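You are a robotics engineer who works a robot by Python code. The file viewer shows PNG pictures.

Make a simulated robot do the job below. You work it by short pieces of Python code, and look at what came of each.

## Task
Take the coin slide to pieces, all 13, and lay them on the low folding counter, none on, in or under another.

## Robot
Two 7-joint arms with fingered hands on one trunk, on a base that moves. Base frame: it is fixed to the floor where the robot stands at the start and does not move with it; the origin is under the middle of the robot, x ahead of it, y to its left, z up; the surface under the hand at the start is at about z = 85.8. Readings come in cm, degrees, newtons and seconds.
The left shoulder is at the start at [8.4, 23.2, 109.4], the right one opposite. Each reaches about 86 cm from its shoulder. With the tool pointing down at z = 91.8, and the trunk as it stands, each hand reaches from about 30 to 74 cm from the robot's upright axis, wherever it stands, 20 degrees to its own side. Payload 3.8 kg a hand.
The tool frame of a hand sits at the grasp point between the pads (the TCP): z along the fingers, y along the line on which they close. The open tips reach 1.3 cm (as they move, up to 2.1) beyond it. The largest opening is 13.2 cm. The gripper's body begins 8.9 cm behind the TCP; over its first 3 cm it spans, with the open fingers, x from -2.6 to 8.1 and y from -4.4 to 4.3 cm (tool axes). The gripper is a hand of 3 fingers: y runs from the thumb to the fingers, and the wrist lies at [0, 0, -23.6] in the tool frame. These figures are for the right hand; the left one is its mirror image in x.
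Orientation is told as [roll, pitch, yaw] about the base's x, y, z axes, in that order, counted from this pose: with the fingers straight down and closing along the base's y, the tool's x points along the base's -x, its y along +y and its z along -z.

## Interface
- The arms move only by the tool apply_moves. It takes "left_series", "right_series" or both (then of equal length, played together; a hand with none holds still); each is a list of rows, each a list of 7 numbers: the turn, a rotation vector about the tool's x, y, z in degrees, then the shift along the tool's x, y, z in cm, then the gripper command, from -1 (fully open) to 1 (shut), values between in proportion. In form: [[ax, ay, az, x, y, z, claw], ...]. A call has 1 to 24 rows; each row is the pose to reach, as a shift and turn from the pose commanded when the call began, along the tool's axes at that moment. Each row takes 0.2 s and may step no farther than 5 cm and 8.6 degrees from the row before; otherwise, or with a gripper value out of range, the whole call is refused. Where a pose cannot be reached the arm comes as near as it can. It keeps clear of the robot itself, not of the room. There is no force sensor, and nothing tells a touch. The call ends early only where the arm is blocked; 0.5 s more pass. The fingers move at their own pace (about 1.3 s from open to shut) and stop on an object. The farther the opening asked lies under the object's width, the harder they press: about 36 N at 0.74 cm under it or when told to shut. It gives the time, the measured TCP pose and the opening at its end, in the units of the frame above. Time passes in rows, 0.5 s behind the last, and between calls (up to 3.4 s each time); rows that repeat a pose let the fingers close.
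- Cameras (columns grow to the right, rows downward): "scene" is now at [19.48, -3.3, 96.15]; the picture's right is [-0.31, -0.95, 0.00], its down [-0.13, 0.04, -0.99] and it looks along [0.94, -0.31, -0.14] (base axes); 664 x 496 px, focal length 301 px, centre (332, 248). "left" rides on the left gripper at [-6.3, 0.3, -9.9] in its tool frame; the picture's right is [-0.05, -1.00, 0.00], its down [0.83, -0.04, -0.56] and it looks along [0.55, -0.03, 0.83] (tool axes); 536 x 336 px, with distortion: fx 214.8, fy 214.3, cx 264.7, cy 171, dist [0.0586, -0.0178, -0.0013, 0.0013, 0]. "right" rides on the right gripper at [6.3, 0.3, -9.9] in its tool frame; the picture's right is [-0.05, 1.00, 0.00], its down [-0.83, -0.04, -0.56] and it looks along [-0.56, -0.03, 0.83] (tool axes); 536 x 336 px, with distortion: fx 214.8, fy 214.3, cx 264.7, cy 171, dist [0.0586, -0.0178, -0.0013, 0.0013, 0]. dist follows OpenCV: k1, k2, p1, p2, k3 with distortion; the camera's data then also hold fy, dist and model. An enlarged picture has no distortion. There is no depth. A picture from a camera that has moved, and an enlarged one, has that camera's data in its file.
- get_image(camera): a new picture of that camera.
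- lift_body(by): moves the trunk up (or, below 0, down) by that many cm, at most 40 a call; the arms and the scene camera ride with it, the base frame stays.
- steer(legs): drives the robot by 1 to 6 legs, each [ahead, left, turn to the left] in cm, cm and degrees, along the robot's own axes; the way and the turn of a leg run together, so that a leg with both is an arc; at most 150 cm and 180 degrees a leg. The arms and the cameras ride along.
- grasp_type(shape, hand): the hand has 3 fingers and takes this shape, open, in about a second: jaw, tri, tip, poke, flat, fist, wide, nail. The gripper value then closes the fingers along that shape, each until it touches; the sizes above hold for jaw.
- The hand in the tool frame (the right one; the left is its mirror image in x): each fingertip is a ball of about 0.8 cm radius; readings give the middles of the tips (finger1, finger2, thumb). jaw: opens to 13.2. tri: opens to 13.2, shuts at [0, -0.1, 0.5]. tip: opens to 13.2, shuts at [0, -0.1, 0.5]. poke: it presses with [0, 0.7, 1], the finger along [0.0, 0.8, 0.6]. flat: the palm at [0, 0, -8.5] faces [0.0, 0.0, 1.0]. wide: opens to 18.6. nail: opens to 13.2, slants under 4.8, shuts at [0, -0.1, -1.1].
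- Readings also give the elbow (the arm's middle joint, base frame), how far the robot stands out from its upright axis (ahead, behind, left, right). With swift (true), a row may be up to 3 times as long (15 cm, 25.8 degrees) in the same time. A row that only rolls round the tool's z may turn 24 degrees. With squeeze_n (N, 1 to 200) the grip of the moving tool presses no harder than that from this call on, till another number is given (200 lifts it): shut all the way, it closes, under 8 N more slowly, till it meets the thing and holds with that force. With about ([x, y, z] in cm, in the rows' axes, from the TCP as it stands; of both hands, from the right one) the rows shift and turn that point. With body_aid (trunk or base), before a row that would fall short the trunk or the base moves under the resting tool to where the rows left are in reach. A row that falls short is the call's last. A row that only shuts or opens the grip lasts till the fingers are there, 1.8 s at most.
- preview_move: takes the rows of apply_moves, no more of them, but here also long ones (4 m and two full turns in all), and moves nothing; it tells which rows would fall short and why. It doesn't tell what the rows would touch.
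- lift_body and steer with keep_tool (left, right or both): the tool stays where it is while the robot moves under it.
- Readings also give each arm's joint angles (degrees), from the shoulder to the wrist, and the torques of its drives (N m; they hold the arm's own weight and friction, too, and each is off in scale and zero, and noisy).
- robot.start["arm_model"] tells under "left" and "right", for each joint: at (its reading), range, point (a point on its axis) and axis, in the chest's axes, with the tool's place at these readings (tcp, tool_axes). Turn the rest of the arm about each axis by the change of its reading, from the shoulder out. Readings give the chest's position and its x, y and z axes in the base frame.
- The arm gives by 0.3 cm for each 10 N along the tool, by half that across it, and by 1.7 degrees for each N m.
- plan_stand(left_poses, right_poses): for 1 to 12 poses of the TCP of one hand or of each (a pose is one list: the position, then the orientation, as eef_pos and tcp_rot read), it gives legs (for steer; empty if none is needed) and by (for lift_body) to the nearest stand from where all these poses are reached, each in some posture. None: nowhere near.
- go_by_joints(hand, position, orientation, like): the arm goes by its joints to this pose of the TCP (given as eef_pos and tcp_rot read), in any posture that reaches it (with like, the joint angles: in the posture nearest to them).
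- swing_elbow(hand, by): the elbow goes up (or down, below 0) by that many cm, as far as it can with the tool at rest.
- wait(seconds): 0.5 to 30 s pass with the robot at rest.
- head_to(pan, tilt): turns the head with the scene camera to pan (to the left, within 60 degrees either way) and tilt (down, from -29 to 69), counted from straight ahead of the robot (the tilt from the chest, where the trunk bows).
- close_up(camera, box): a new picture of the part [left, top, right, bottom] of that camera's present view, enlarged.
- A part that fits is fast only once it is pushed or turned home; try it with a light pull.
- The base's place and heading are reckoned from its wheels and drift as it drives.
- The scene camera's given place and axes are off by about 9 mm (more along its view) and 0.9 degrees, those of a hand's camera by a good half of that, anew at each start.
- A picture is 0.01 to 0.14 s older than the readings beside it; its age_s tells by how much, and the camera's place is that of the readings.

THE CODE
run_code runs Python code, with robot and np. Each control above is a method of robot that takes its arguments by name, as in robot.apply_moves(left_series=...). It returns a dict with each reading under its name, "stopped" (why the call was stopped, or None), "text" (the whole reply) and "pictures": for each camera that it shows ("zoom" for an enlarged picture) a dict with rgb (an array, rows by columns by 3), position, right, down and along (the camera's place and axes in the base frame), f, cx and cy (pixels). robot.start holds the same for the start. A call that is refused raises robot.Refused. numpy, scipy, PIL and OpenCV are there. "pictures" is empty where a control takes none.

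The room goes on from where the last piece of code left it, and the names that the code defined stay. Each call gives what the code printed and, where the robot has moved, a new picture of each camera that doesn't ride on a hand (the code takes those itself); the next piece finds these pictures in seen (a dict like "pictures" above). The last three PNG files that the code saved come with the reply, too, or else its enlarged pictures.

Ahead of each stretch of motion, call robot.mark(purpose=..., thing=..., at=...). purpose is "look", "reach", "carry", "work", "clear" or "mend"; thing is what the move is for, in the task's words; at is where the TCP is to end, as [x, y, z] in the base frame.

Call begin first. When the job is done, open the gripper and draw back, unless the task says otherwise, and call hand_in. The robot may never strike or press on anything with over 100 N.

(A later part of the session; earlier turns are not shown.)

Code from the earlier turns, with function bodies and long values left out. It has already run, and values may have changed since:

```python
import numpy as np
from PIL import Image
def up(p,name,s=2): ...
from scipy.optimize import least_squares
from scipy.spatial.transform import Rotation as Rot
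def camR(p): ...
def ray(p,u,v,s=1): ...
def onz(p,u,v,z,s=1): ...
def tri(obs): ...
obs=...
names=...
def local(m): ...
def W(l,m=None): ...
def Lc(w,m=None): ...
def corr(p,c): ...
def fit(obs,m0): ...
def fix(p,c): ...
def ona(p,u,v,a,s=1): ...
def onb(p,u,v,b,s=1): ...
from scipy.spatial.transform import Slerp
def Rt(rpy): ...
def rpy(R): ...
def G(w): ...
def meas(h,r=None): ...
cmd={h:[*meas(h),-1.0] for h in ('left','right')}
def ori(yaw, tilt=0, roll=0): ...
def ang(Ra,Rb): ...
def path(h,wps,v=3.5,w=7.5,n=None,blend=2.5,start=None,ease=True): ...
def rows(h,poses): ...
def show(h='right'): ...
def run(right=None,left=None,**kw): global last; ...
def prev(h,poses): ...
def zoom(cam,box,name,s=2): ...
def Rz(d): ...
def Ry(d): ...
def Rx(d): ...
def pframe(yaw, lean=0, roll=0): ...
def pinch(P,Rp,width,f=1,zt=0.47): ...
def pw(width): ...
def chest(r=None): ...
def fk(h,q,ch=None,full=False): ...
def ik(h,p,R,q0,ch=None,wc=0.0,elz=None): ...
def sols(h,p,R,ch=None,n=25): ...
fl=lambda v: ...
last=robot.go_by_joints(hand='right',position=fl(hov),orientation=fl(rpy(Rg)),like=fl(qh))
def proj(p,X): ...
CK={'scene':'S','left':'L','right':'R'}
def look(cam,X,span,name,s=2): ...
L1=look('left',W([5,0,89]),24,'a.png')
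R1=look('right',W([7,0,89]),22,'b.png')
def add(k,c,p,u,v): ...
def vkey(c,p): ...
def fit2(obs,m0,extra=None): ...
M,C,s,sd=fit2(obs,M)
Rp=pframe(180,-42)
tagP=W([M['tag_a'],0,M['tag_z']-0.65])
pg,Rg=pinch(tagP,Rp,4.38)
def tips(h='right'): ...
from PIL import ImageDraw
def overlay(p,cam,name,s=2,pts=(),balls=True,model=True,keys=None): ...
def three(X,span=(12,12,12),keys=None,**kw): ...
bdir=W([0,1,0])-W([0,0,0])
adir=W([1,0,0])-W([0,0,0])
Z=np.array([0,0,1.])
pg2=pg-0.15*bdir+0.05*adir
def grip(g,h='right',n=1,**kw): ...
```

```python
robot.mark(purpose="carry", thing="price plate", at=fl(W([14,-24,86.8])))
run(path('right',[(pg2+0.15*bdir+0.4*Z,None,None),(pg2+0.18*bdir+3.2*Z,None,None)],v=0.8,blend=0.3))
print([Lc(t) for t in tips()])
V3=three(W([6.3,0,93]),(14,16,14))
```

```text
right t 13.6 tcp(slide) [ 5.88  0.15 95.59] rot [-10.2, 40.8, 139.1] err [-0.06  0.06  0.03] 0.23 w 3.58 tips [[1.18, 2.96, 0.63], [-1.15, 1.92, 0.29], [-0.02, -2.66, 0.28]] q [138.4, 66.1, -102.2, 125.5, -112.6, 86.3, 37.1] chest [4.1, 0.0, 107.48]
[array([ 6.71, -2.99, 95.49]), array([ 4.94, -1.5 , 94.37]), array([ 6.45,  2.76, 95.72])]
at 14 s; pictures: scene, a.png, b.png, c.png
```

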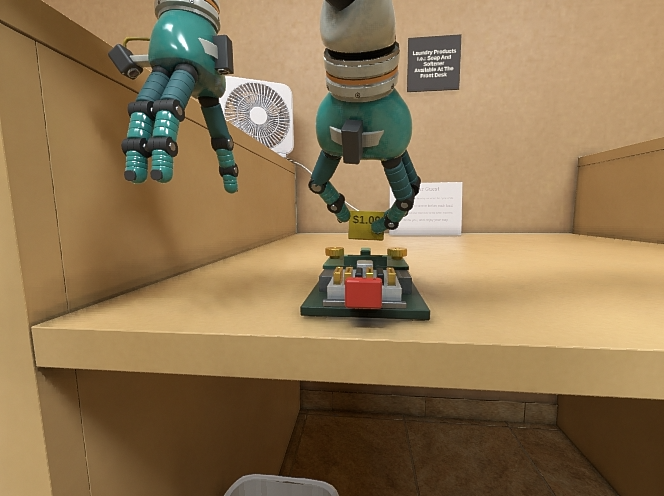

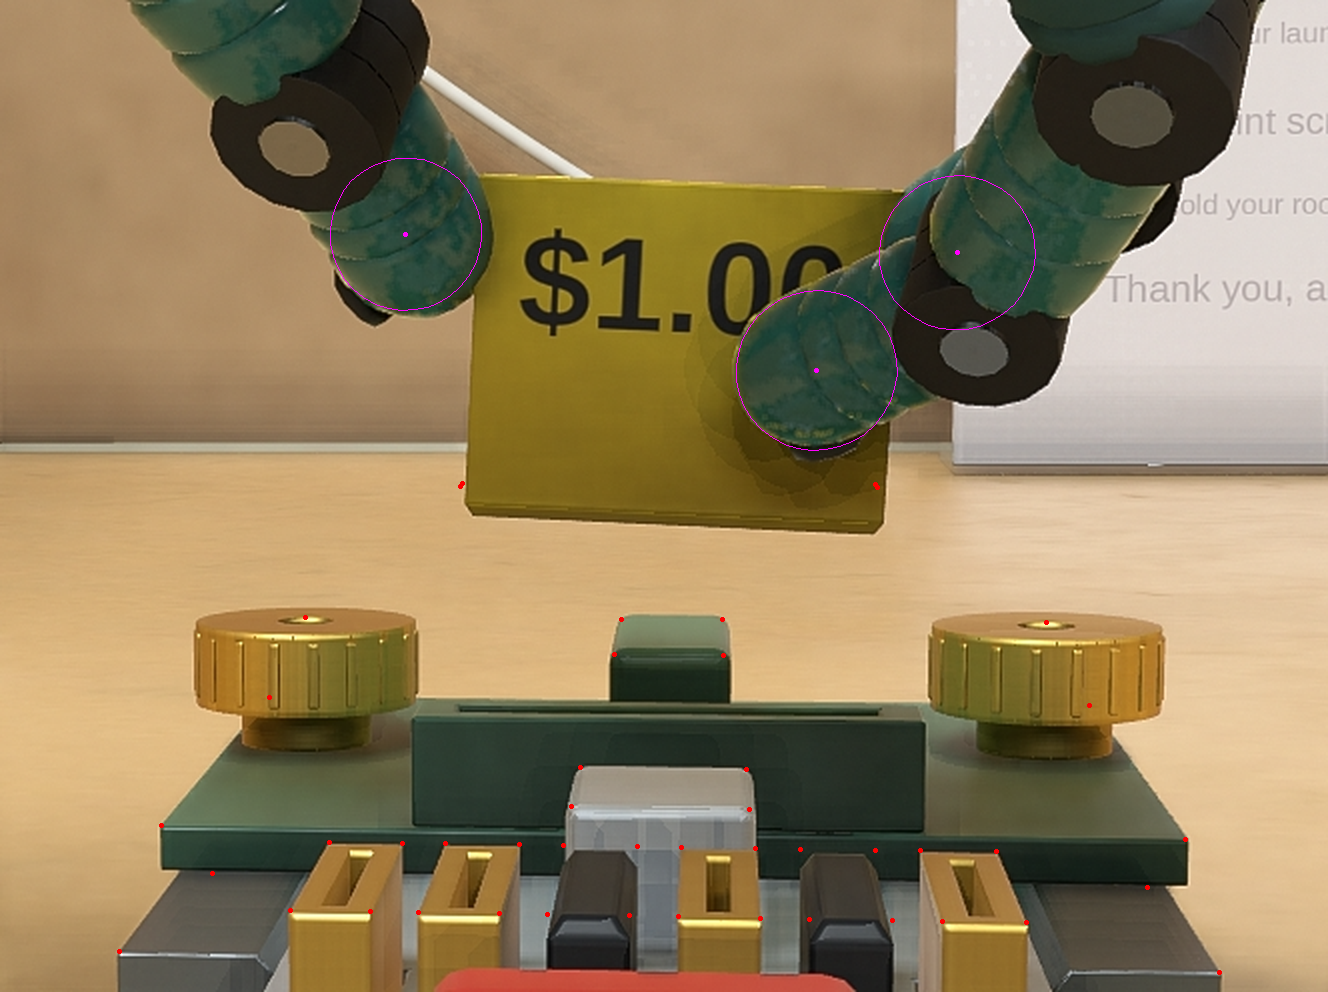

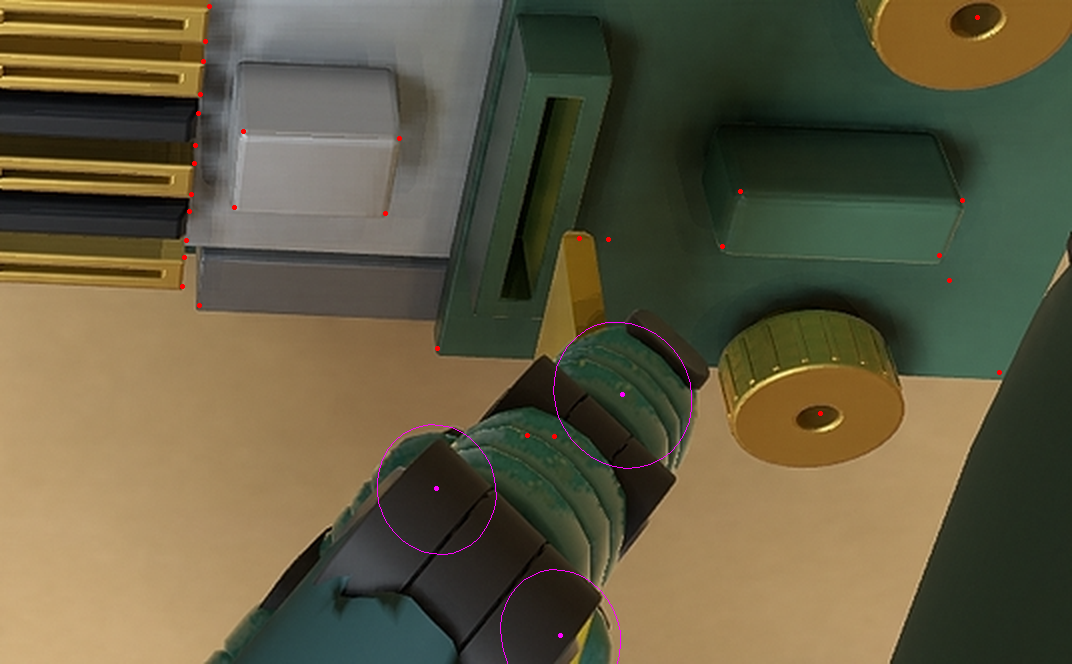

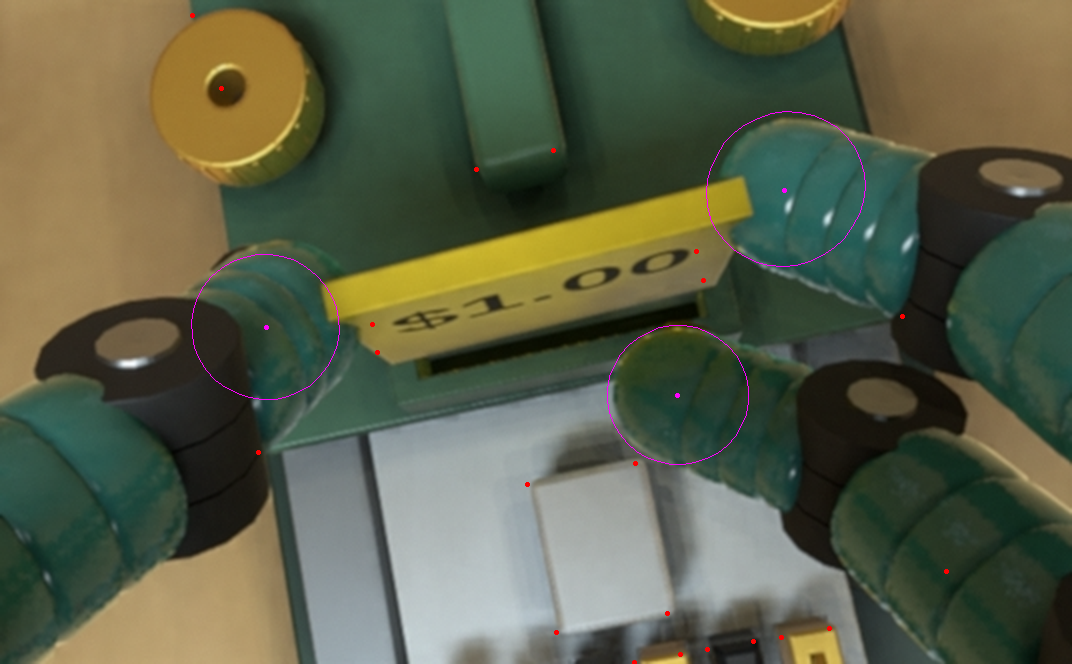

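```python
ZC=85.85
Rl_p=pframe(105,29)
pl,Rl=pinch(W([14,-25,ZC+1.2]),Rl_p,4.38)
pm=W([10,-15,95]);Rm=Slerp([0,1],Rot.from_matrix([Rg,Rl]))(0.62).as_matrix()
P=path('right',[(pm,Rm,None),(pl+2.5*Z,Rl,None),(pl+0.6*Z,Rl,None)],v=3,w=7.5)
print(len(P));prev('right',P)
pv=robot.preview_move(right_series=rows('right',P))
if 'every row' in pv['text']:
    run(P);print([Lc(t) for t in tips()])
    V4=three(W([14,-24,87.3]),(14,0,13),model=False)
```

```text
16
every row is in reach
right fingertips at the last pose, as now bent (base frame): [[48.0, -44.4, 87.5], [49.8, -42.9, 88.8], [53.6, -45.5, 87.8]]
right t 17.3 tcp(slide) [ 14.06 -24.74  88.38] rot [6.2, -28.0, 66.6] err [ 0.03 -0.06  0.03] 0.38 w 3.39 tips [[1.17, 2.87, 0.55], [-1.21, 1.75, 0.3], [0.0, -2.6, 0.4]] q [115.3, 99.4, -103.9, 78.4, -41.5, 72.7, 13.1] chest [4.1, 0.0, 107.46]
[array([ 11.18, -25.76,  87.62]), array([ 12.25, -23.68,  88.85]), array([ 16.59, -24.34,  87.78])]
at 17 s; pictures: scene, a.png, c.png
```

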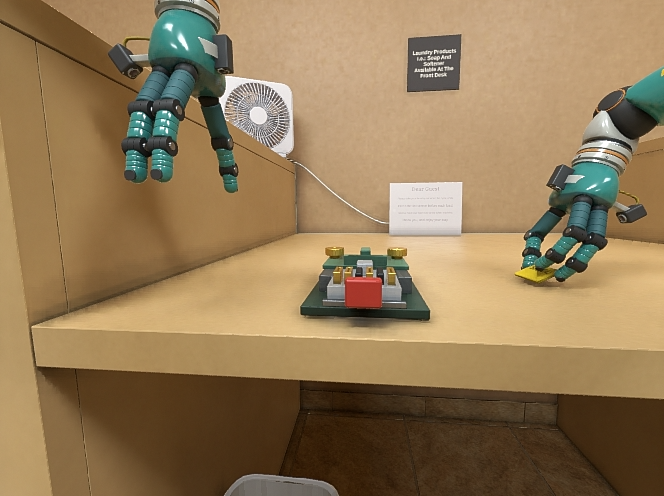

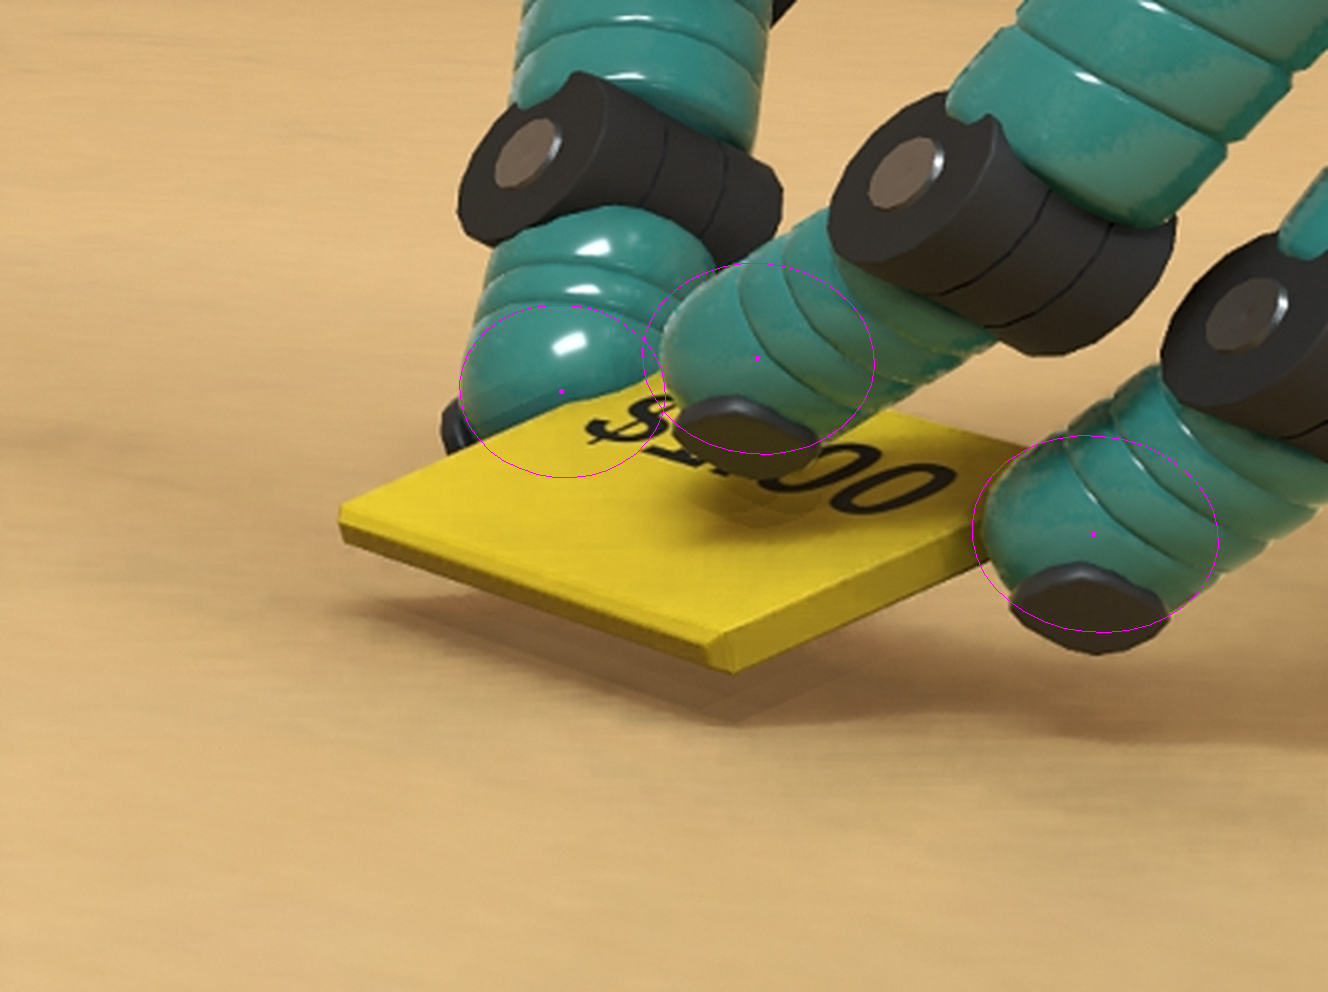

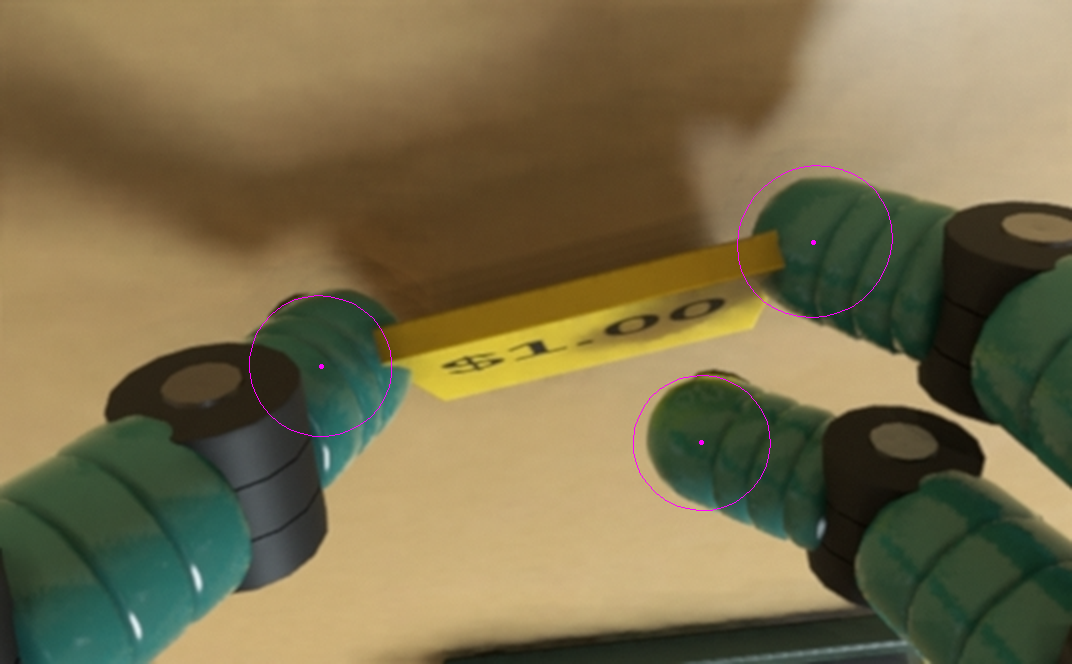

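```python
p=pl-0.05*Z
run(path('right',[(p,None,None)],v=0.35,ease=False)+[[p,Rl,G(w)] for w in (3.6,4.2,4.6,5.0,5.3)])
robot.mark(purpose="clear", thing="price plate", at=fl(W([8,-17,95])))
run(path('right',[(p+3*Z,Rl,G(5.6)),(W([8,-17,95]),pframe(98,8),G(9))],v=2.5))
V5=three(W([14,-24,87.3]),(18,0,20),model=False,balls=False)
```

```text
right t 19.6 tcp(slide) [ 14.01 -24.66  87.67] rot [6.2, -28.6, 66.6] err [ 0.02  0.04 -0.03] 0.28 w 5.21 tips [[1.1, 3.34, 0.53], [-1.23, 3.4, 0.47], [-0.02, -3.49, 0.35]] q [114.3, 99.3, -104.0, 78.3, -40.6, 71.7, 12.1] chest [4.11, 0.0, 107.45]
right t 21.6 tcp(slide) [  7.89 -16.94  94.87] rot [-0.1, -7.8, 72.7] err [-0.08  0.1  -0.13] 0.23 w 8.66 tips [[1.26, 5.24, 0.45], [-1.27, 5.22, 0.6], [-0.05, -5.4, 0.37]] q [131.2, 96.8, -98.9, 103.4, -67.5, 81.7, 48.5] chest [4.04, -0.01, 107.66]
at 22 s; pictures: scene, a.png, c.png
```

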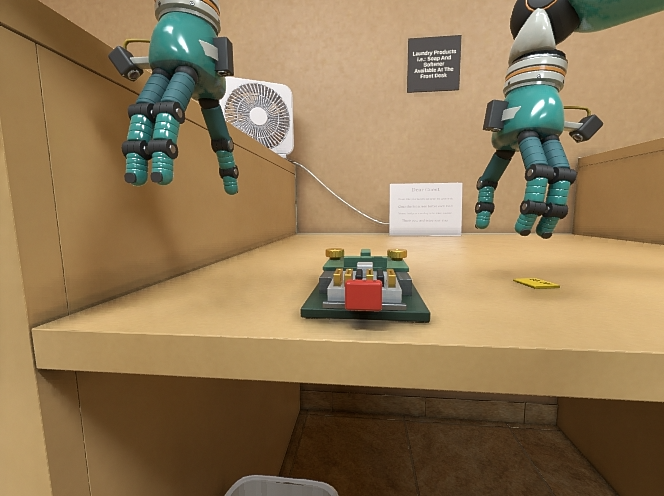

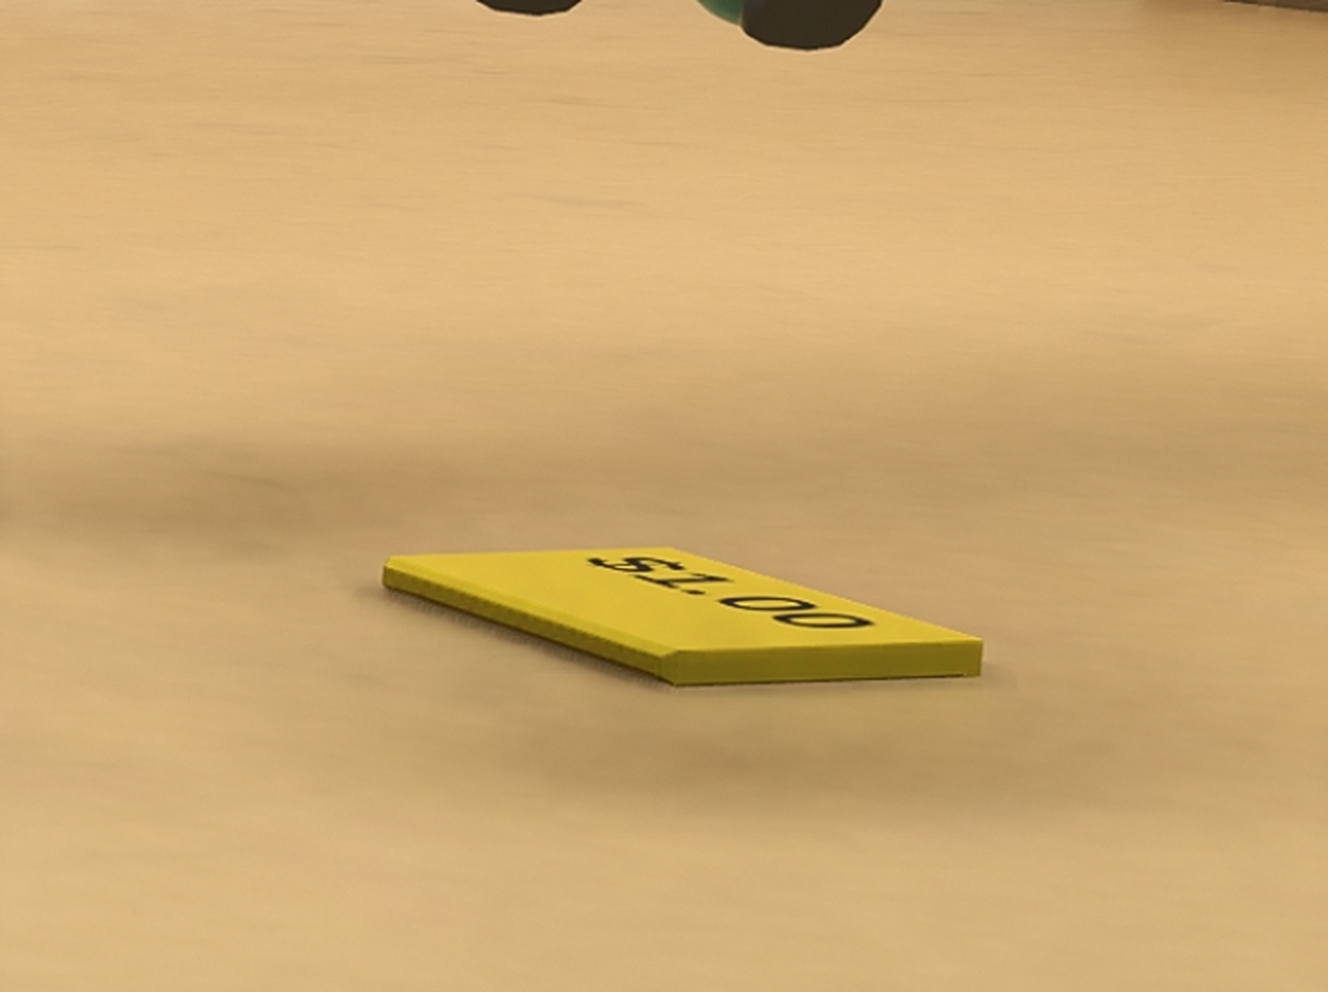

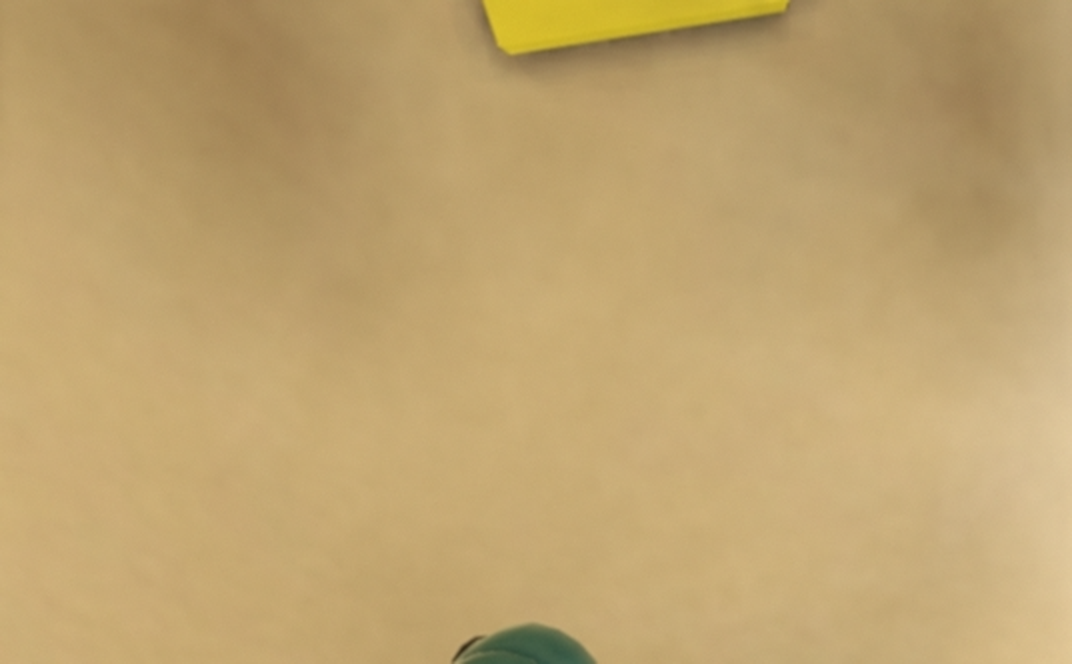

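```python
def insb(i): return (3.5-i)*M['ins_p']
pg,Rg=pinch(W([0,insb(6),89.8]),pframe(90),3.15,f=-1)
robot.mark(purpose="reach", thing="brass insert (rightmost)", at=fl(pg))
last=robot.grasp_type(shape="jaw",hand="right");cmd['right'][2]=-1.0
P=path('right',[(pg+4.5*Z-2*bdir,Rg,G(4.2)),(pg+1.6*Z,Rg,G(3.9))],v=2.5)
prev('right',P)
run(P)
print(pw(3.15),[Lc(t) for t in tips()])
V6=three(W([0,-2.5,90.8]),(10,12,12))
```

```text
every row is in reach
right fingertips at the last pose, as now bent (base frame): [[40.3, -19.3, 91.4], [40.7, -16.9, 91.4], [55.0, -20.8, 91.5]]
right t 25.0 tcp(slide) [ 0.13 -3.36 91.97] rot [0.2, 0.2, 79.4] err [-0.01 -0.03  0.1 ] 0.31 w 3.96 tips [[1.33, 2.73, 0.54], [-1.18, 2.72, 0.5], [-0.01, -2.9, 0.42]] q [135.1, 74.3, -100.8, 111.4, -70.6, 78.2, 71.0] chest [4.09, 0.06, 107.33]
2.945922105519196 [array([-2.18, -5.34, 91.44]), array([-2.81, -2.91, 91.48]), array([ 2.93, -2.61, 91.54])]
at 25 s; pictures: scene, a.png, b.png, c.png
```

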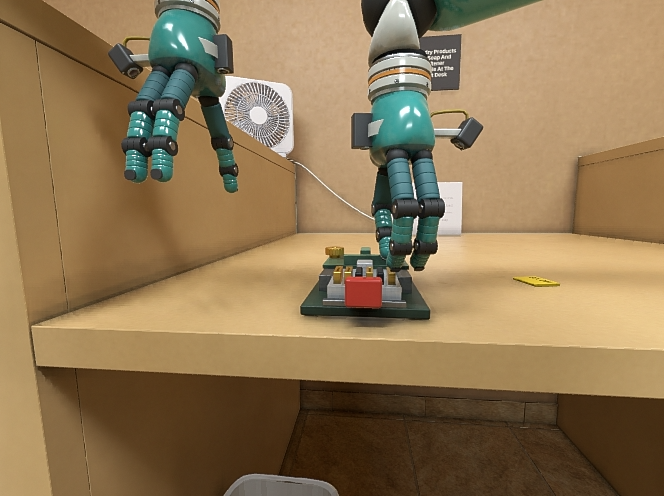

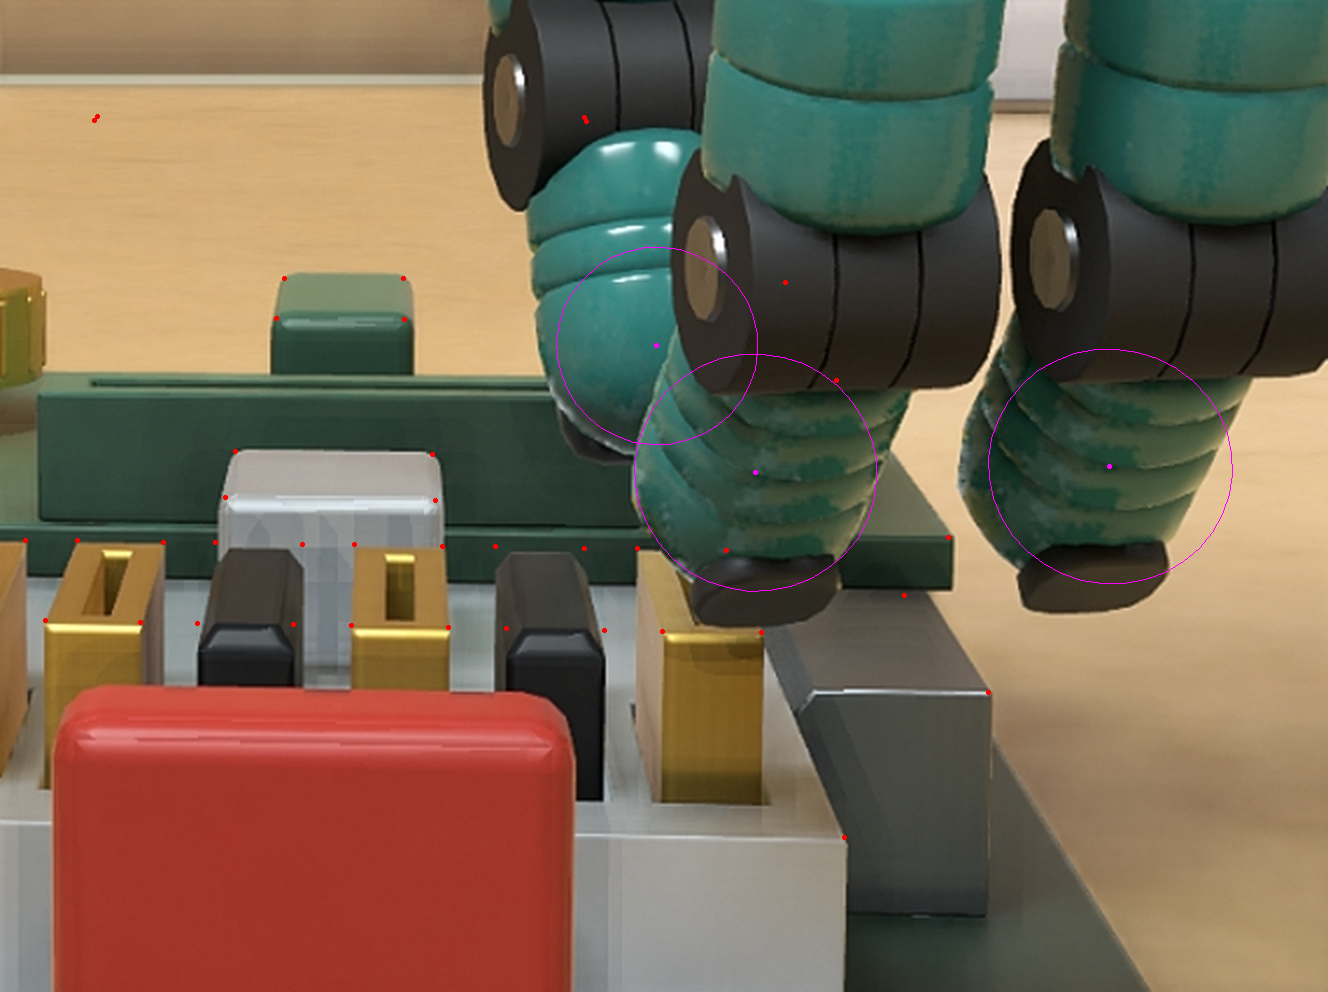

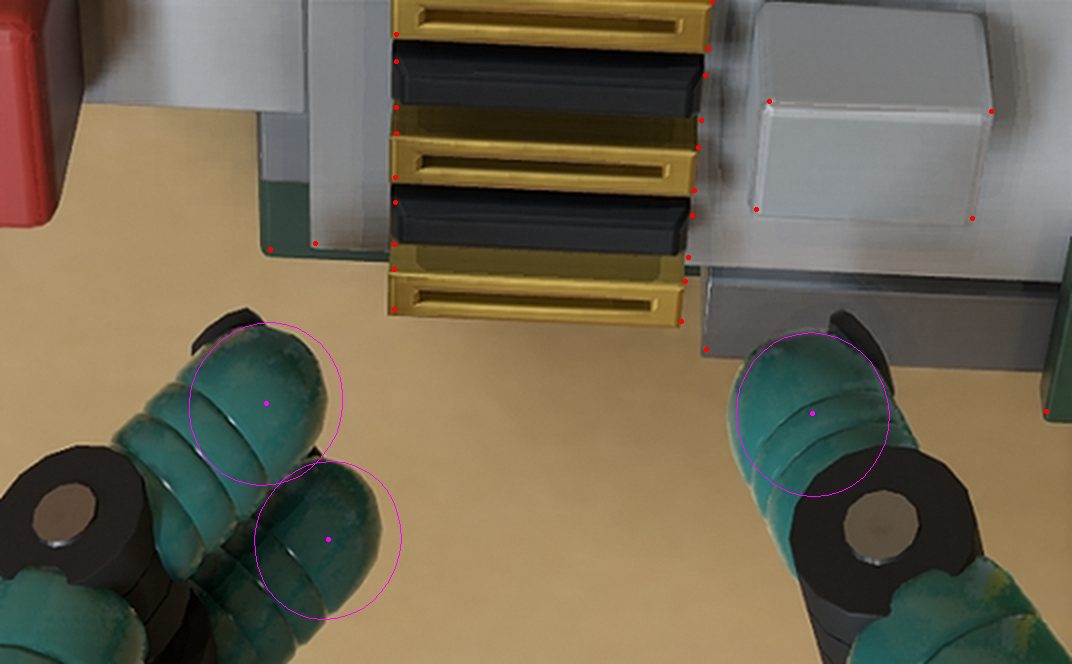

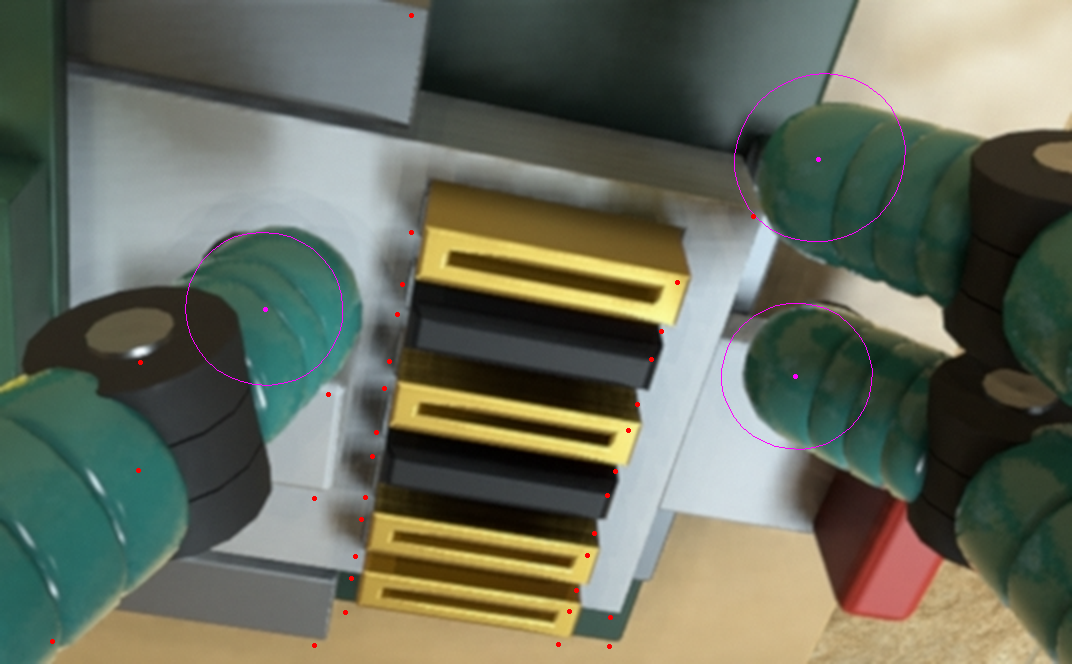

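```python
pg,Rg=pinch(W([0.08,insb(6)-0.07,89.95]),pframe(90),3.15,f=-1)
run(path('right',[(pg,Rg,G(3.7))],v=0.9))
print([Lc(t) for t in tips()])
grip(G(1.8),squeeze_n=6)
print([Lc(t) for t in tips()])
V7=three(W([0,-2.5,89.8]),(8,9,10))
```

```text
right t 26.1 tcp(slide) [ 0.21 -3.38 90.42] rot [0.2, 0.1, 79.4] err [0.02 0.02 0.  ] 0.25 w 3.76 tips [[1.2, 2.63, 0.52], [-1.23, 2.56, 0.57], [-0.02, -2.83, 0.33]] q [133.6, 74.0, -101.2, 111.7, -72.0, 76.6, 71.2] chest [4.1, 0.06, 107.33]
[array([-2.03, -5.21, 89.91]), array([-2.58, -2.84, 89.86]), array([ 2.94, -2.64, 90.08])]
right t 27.0 tcp(slide) [ 0.24 -3.39 90.4 ] rot [0.1, 0.1, 79.4] err [ 0.04 -0.   -0.02] 0.19 w 2.53 tips [[1.19, 1.92, 0.42], [-1.28, 2.26, 0.58], [0.06, -2.14, 0.4]] q [133.5, 74.1, -101.2, 111.7, -72.1, 76.6, 71.2] chest [4.1, 0.06, 107.33]
[array([-1.32, -5.03, 89.99]), array([-2.28, -2.72, 89.82]), array([ 2.32, -2.9 , 90.  ])]
at 27 s; pictures: scene, a.png, b.png, c.png
```

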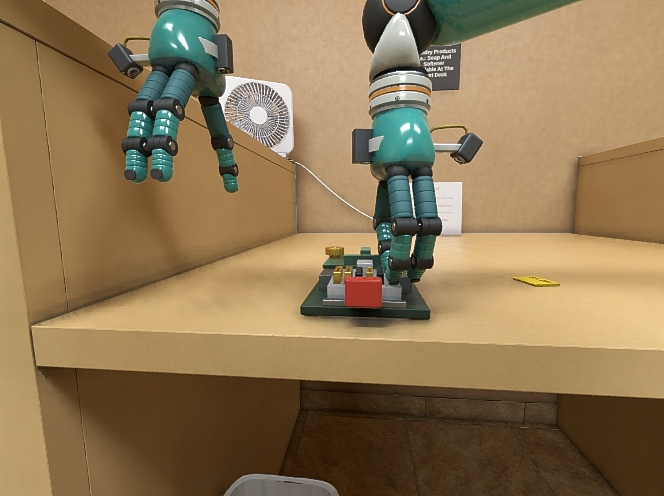

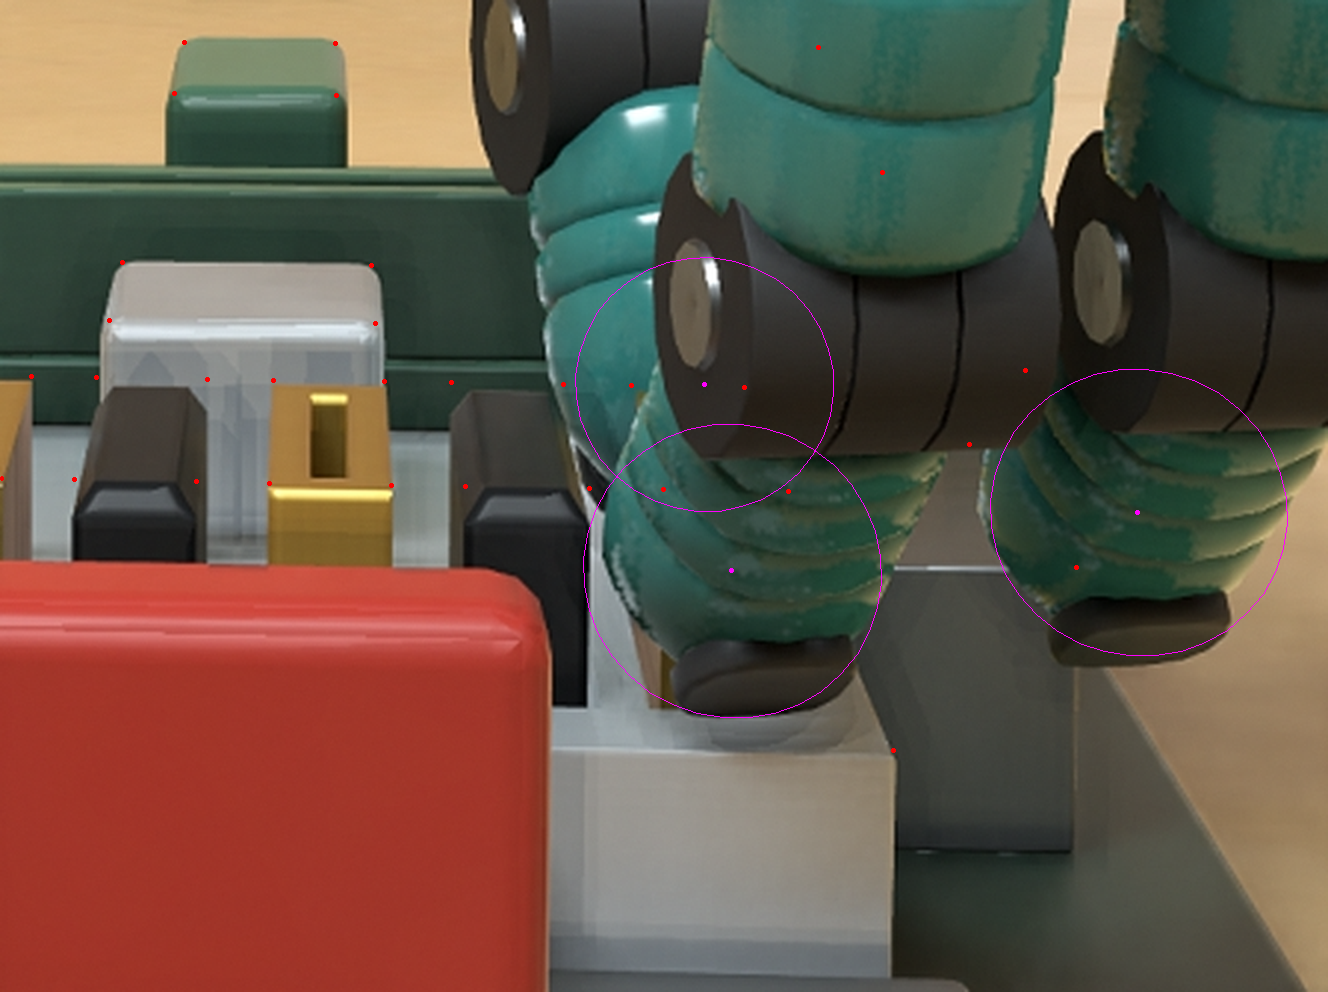

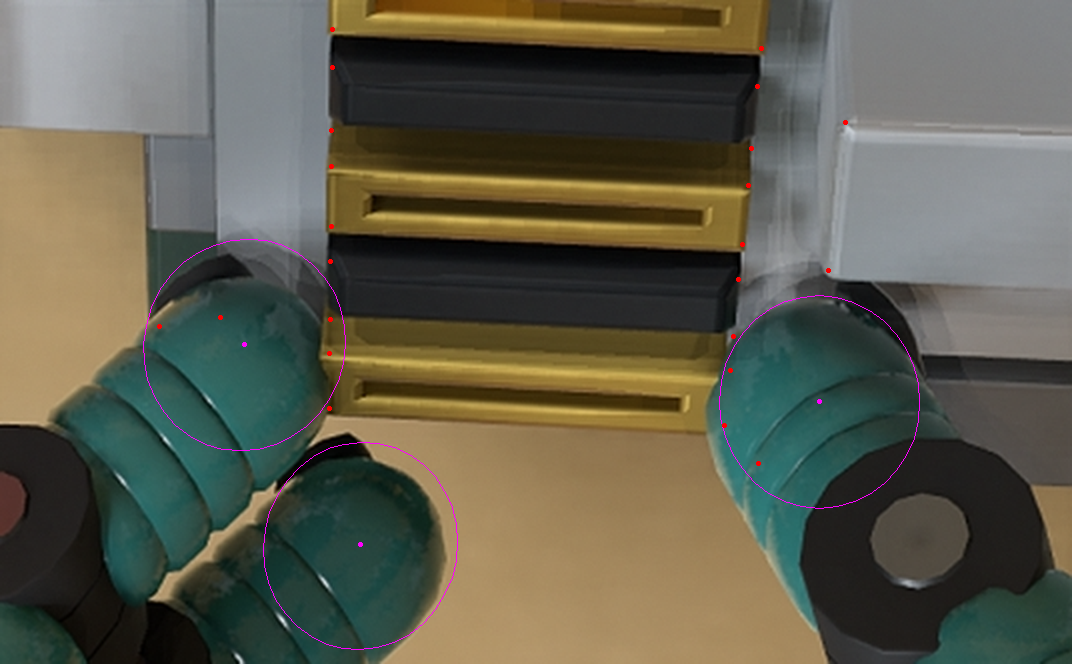

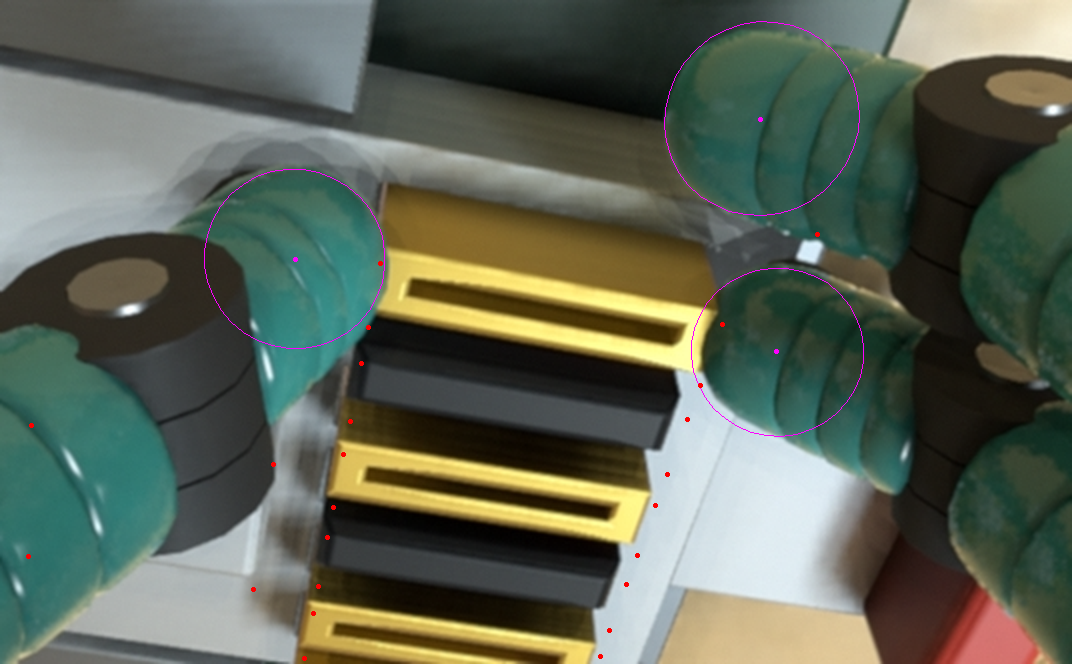

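```python
robot.mark(purpose="carry", thing="brass insert (rightmost)", at=fl(W([4,-19,89])))
run(path('right',[(pg+3.0*Z,None,None)],v=0.7))
print([Lc(t) for t in tips()])
V8=three(W([0,-2.5,91.0]),(10,11,11))
```

```text
right t 28.9 tcp(slide) [ 0.16 -3.44 93.5 ] rot [0.2, 0.1, 79.4] err [-0.05 -0.02  0.08] 0.25 w 2.39 tips [[1.2, 1.72, 0.4], [-1.22, 2.43, 0.7], [0.0, -2.02, 0.36]] q [135.9, 74.8, -99.2, 110.6, -69.3, 80.4, 70.3] chest [4.1, 0.06, 107.33]
[array([-1.19, -5.04, 93.11]), array([-2.5 , -2.88, 92.81]), array([ 2.12, -2.93, 93.13])]
at 29 s; pictures: scene, a.png, b.png, c.png
```

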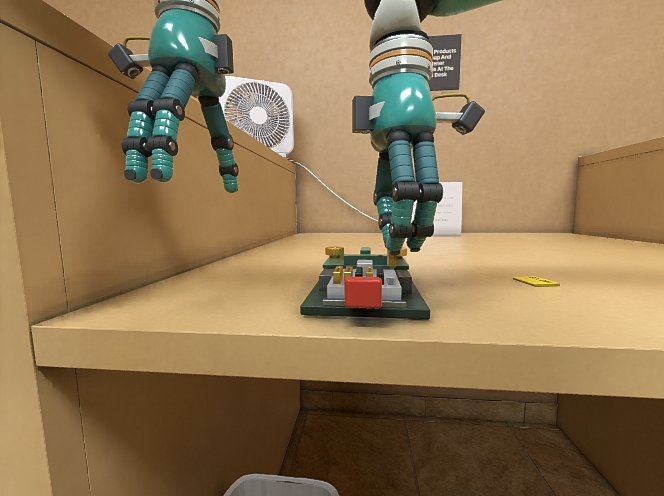

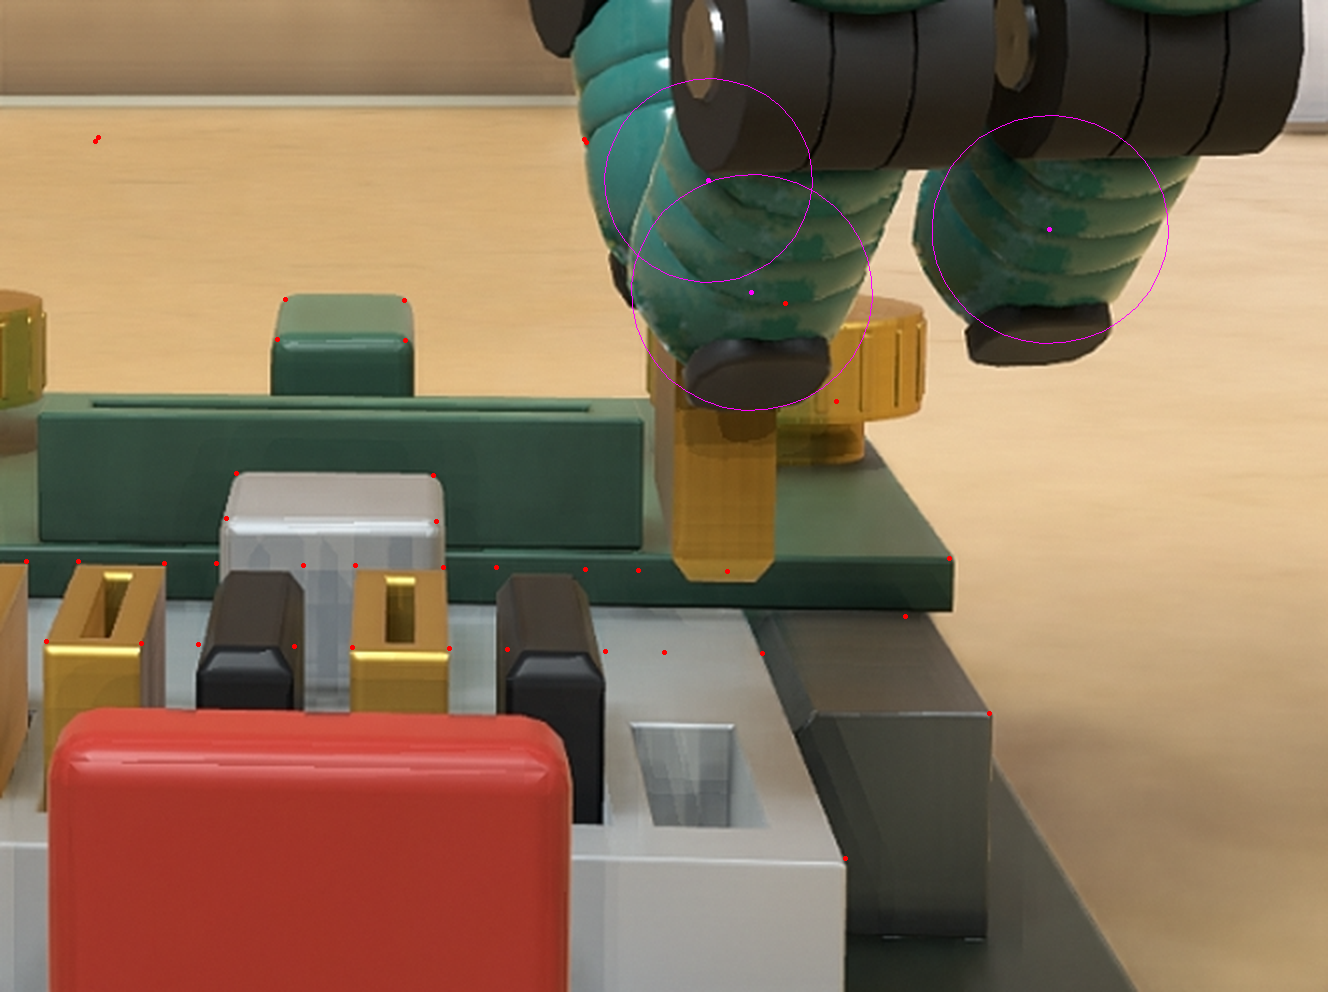

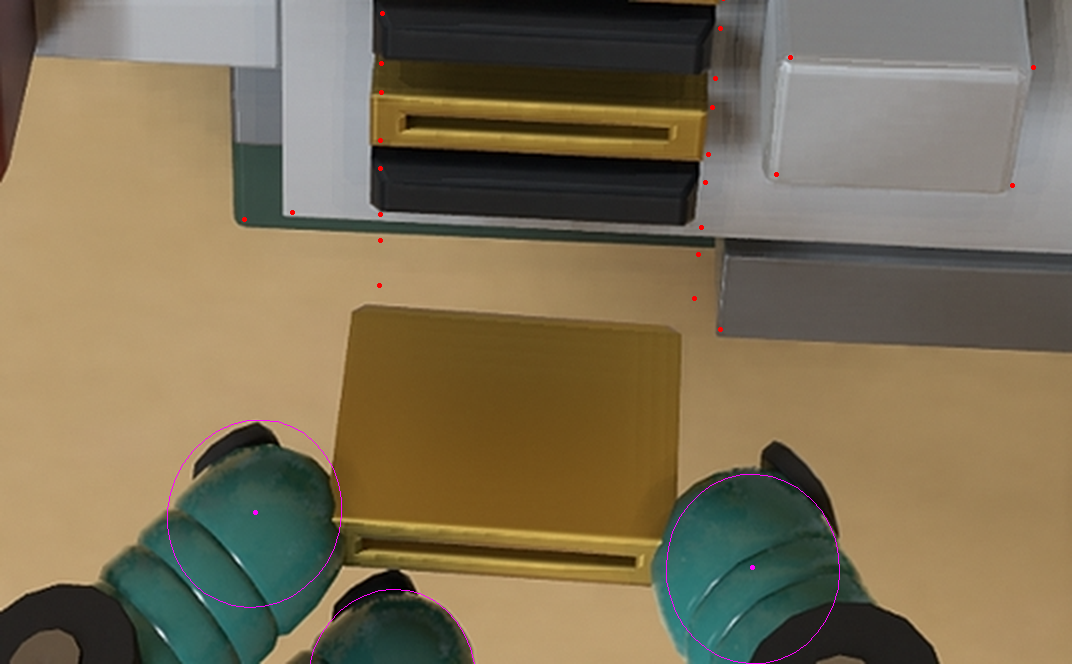

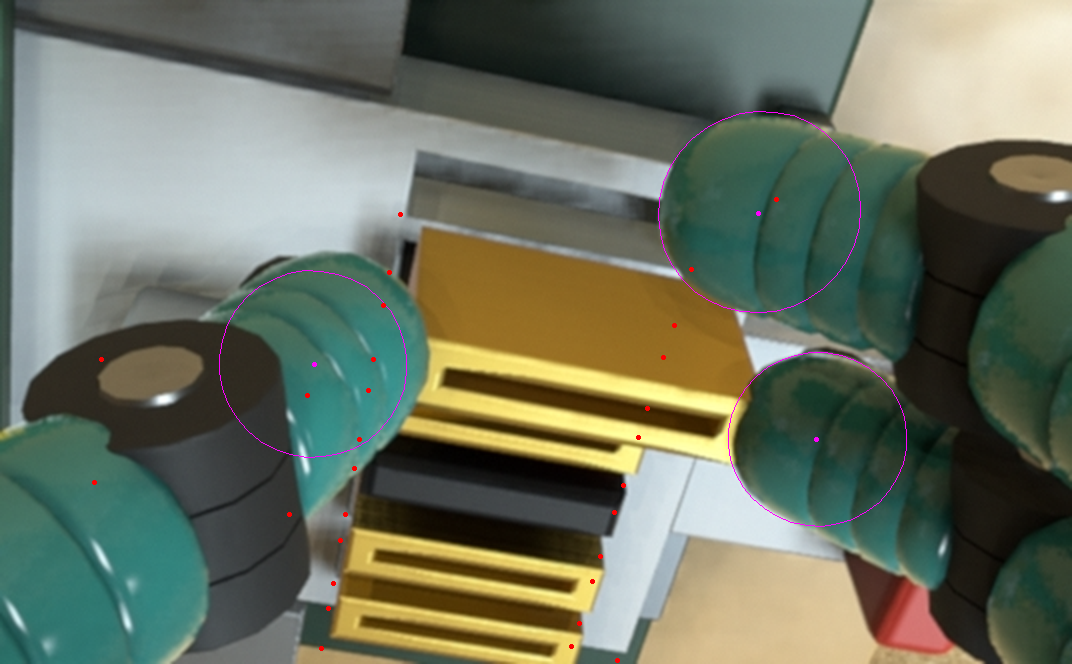

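```python
def put_insert(a,b,dz,name,open_w=3.9):
    # the hand keeps its orientation; dz = TCP height at which the piece stands on the counter
    p,R,g=cmd['right'];off=p-pinch_now; 
    tgt=W([a,b,0])+np.array([off[0],off[1],dz])
    robot.mark(purpose="carry", thing=name, at=fl(tgt))
    top=np.array([tgt[0],tgt[1],max(p[2],93.0)])
    P=path('right',[((p+top)/2+0.8*Z,None,None),(tgt+2.5*Z,None,None),(tgt+0.5*Z,None,None)],v=3.0)
    P+=[[tgt+0.2*Z,R,g],[tgt,R,g],[tgt,R,g]]+[[tgt,R,G(w)] for w in (2.5,3.0,3.4,open_w,open_w)]
    ok=run(P);return tgt
pinch_now=W([0.08,insb(6)-0.07,0])
t=put_insert(5,-21,88.68,"brass insert (rightmost)")
V9=three(W([5,-21,87.5]),(11,0,10),model=False)
```

```text
right t 33.2 tcp(slide) [  5.13 -21.64  88.65] rot [0.2, 0.1, 79.4] err [-0.02 -0.05 -0.03] 0.25 w 3.9 tips [[1.2, 2.73, 0.5], [-1.2, 2.7, 0.42], [0.0, -2.91, 0.35]] q [127.1, 101.6, -102.7, 113.8, -77.0, 79.4, 46.0] chest [4.09, 0.06, 107.33]
at 33 s; pictures: scene, a.png, c.png
```

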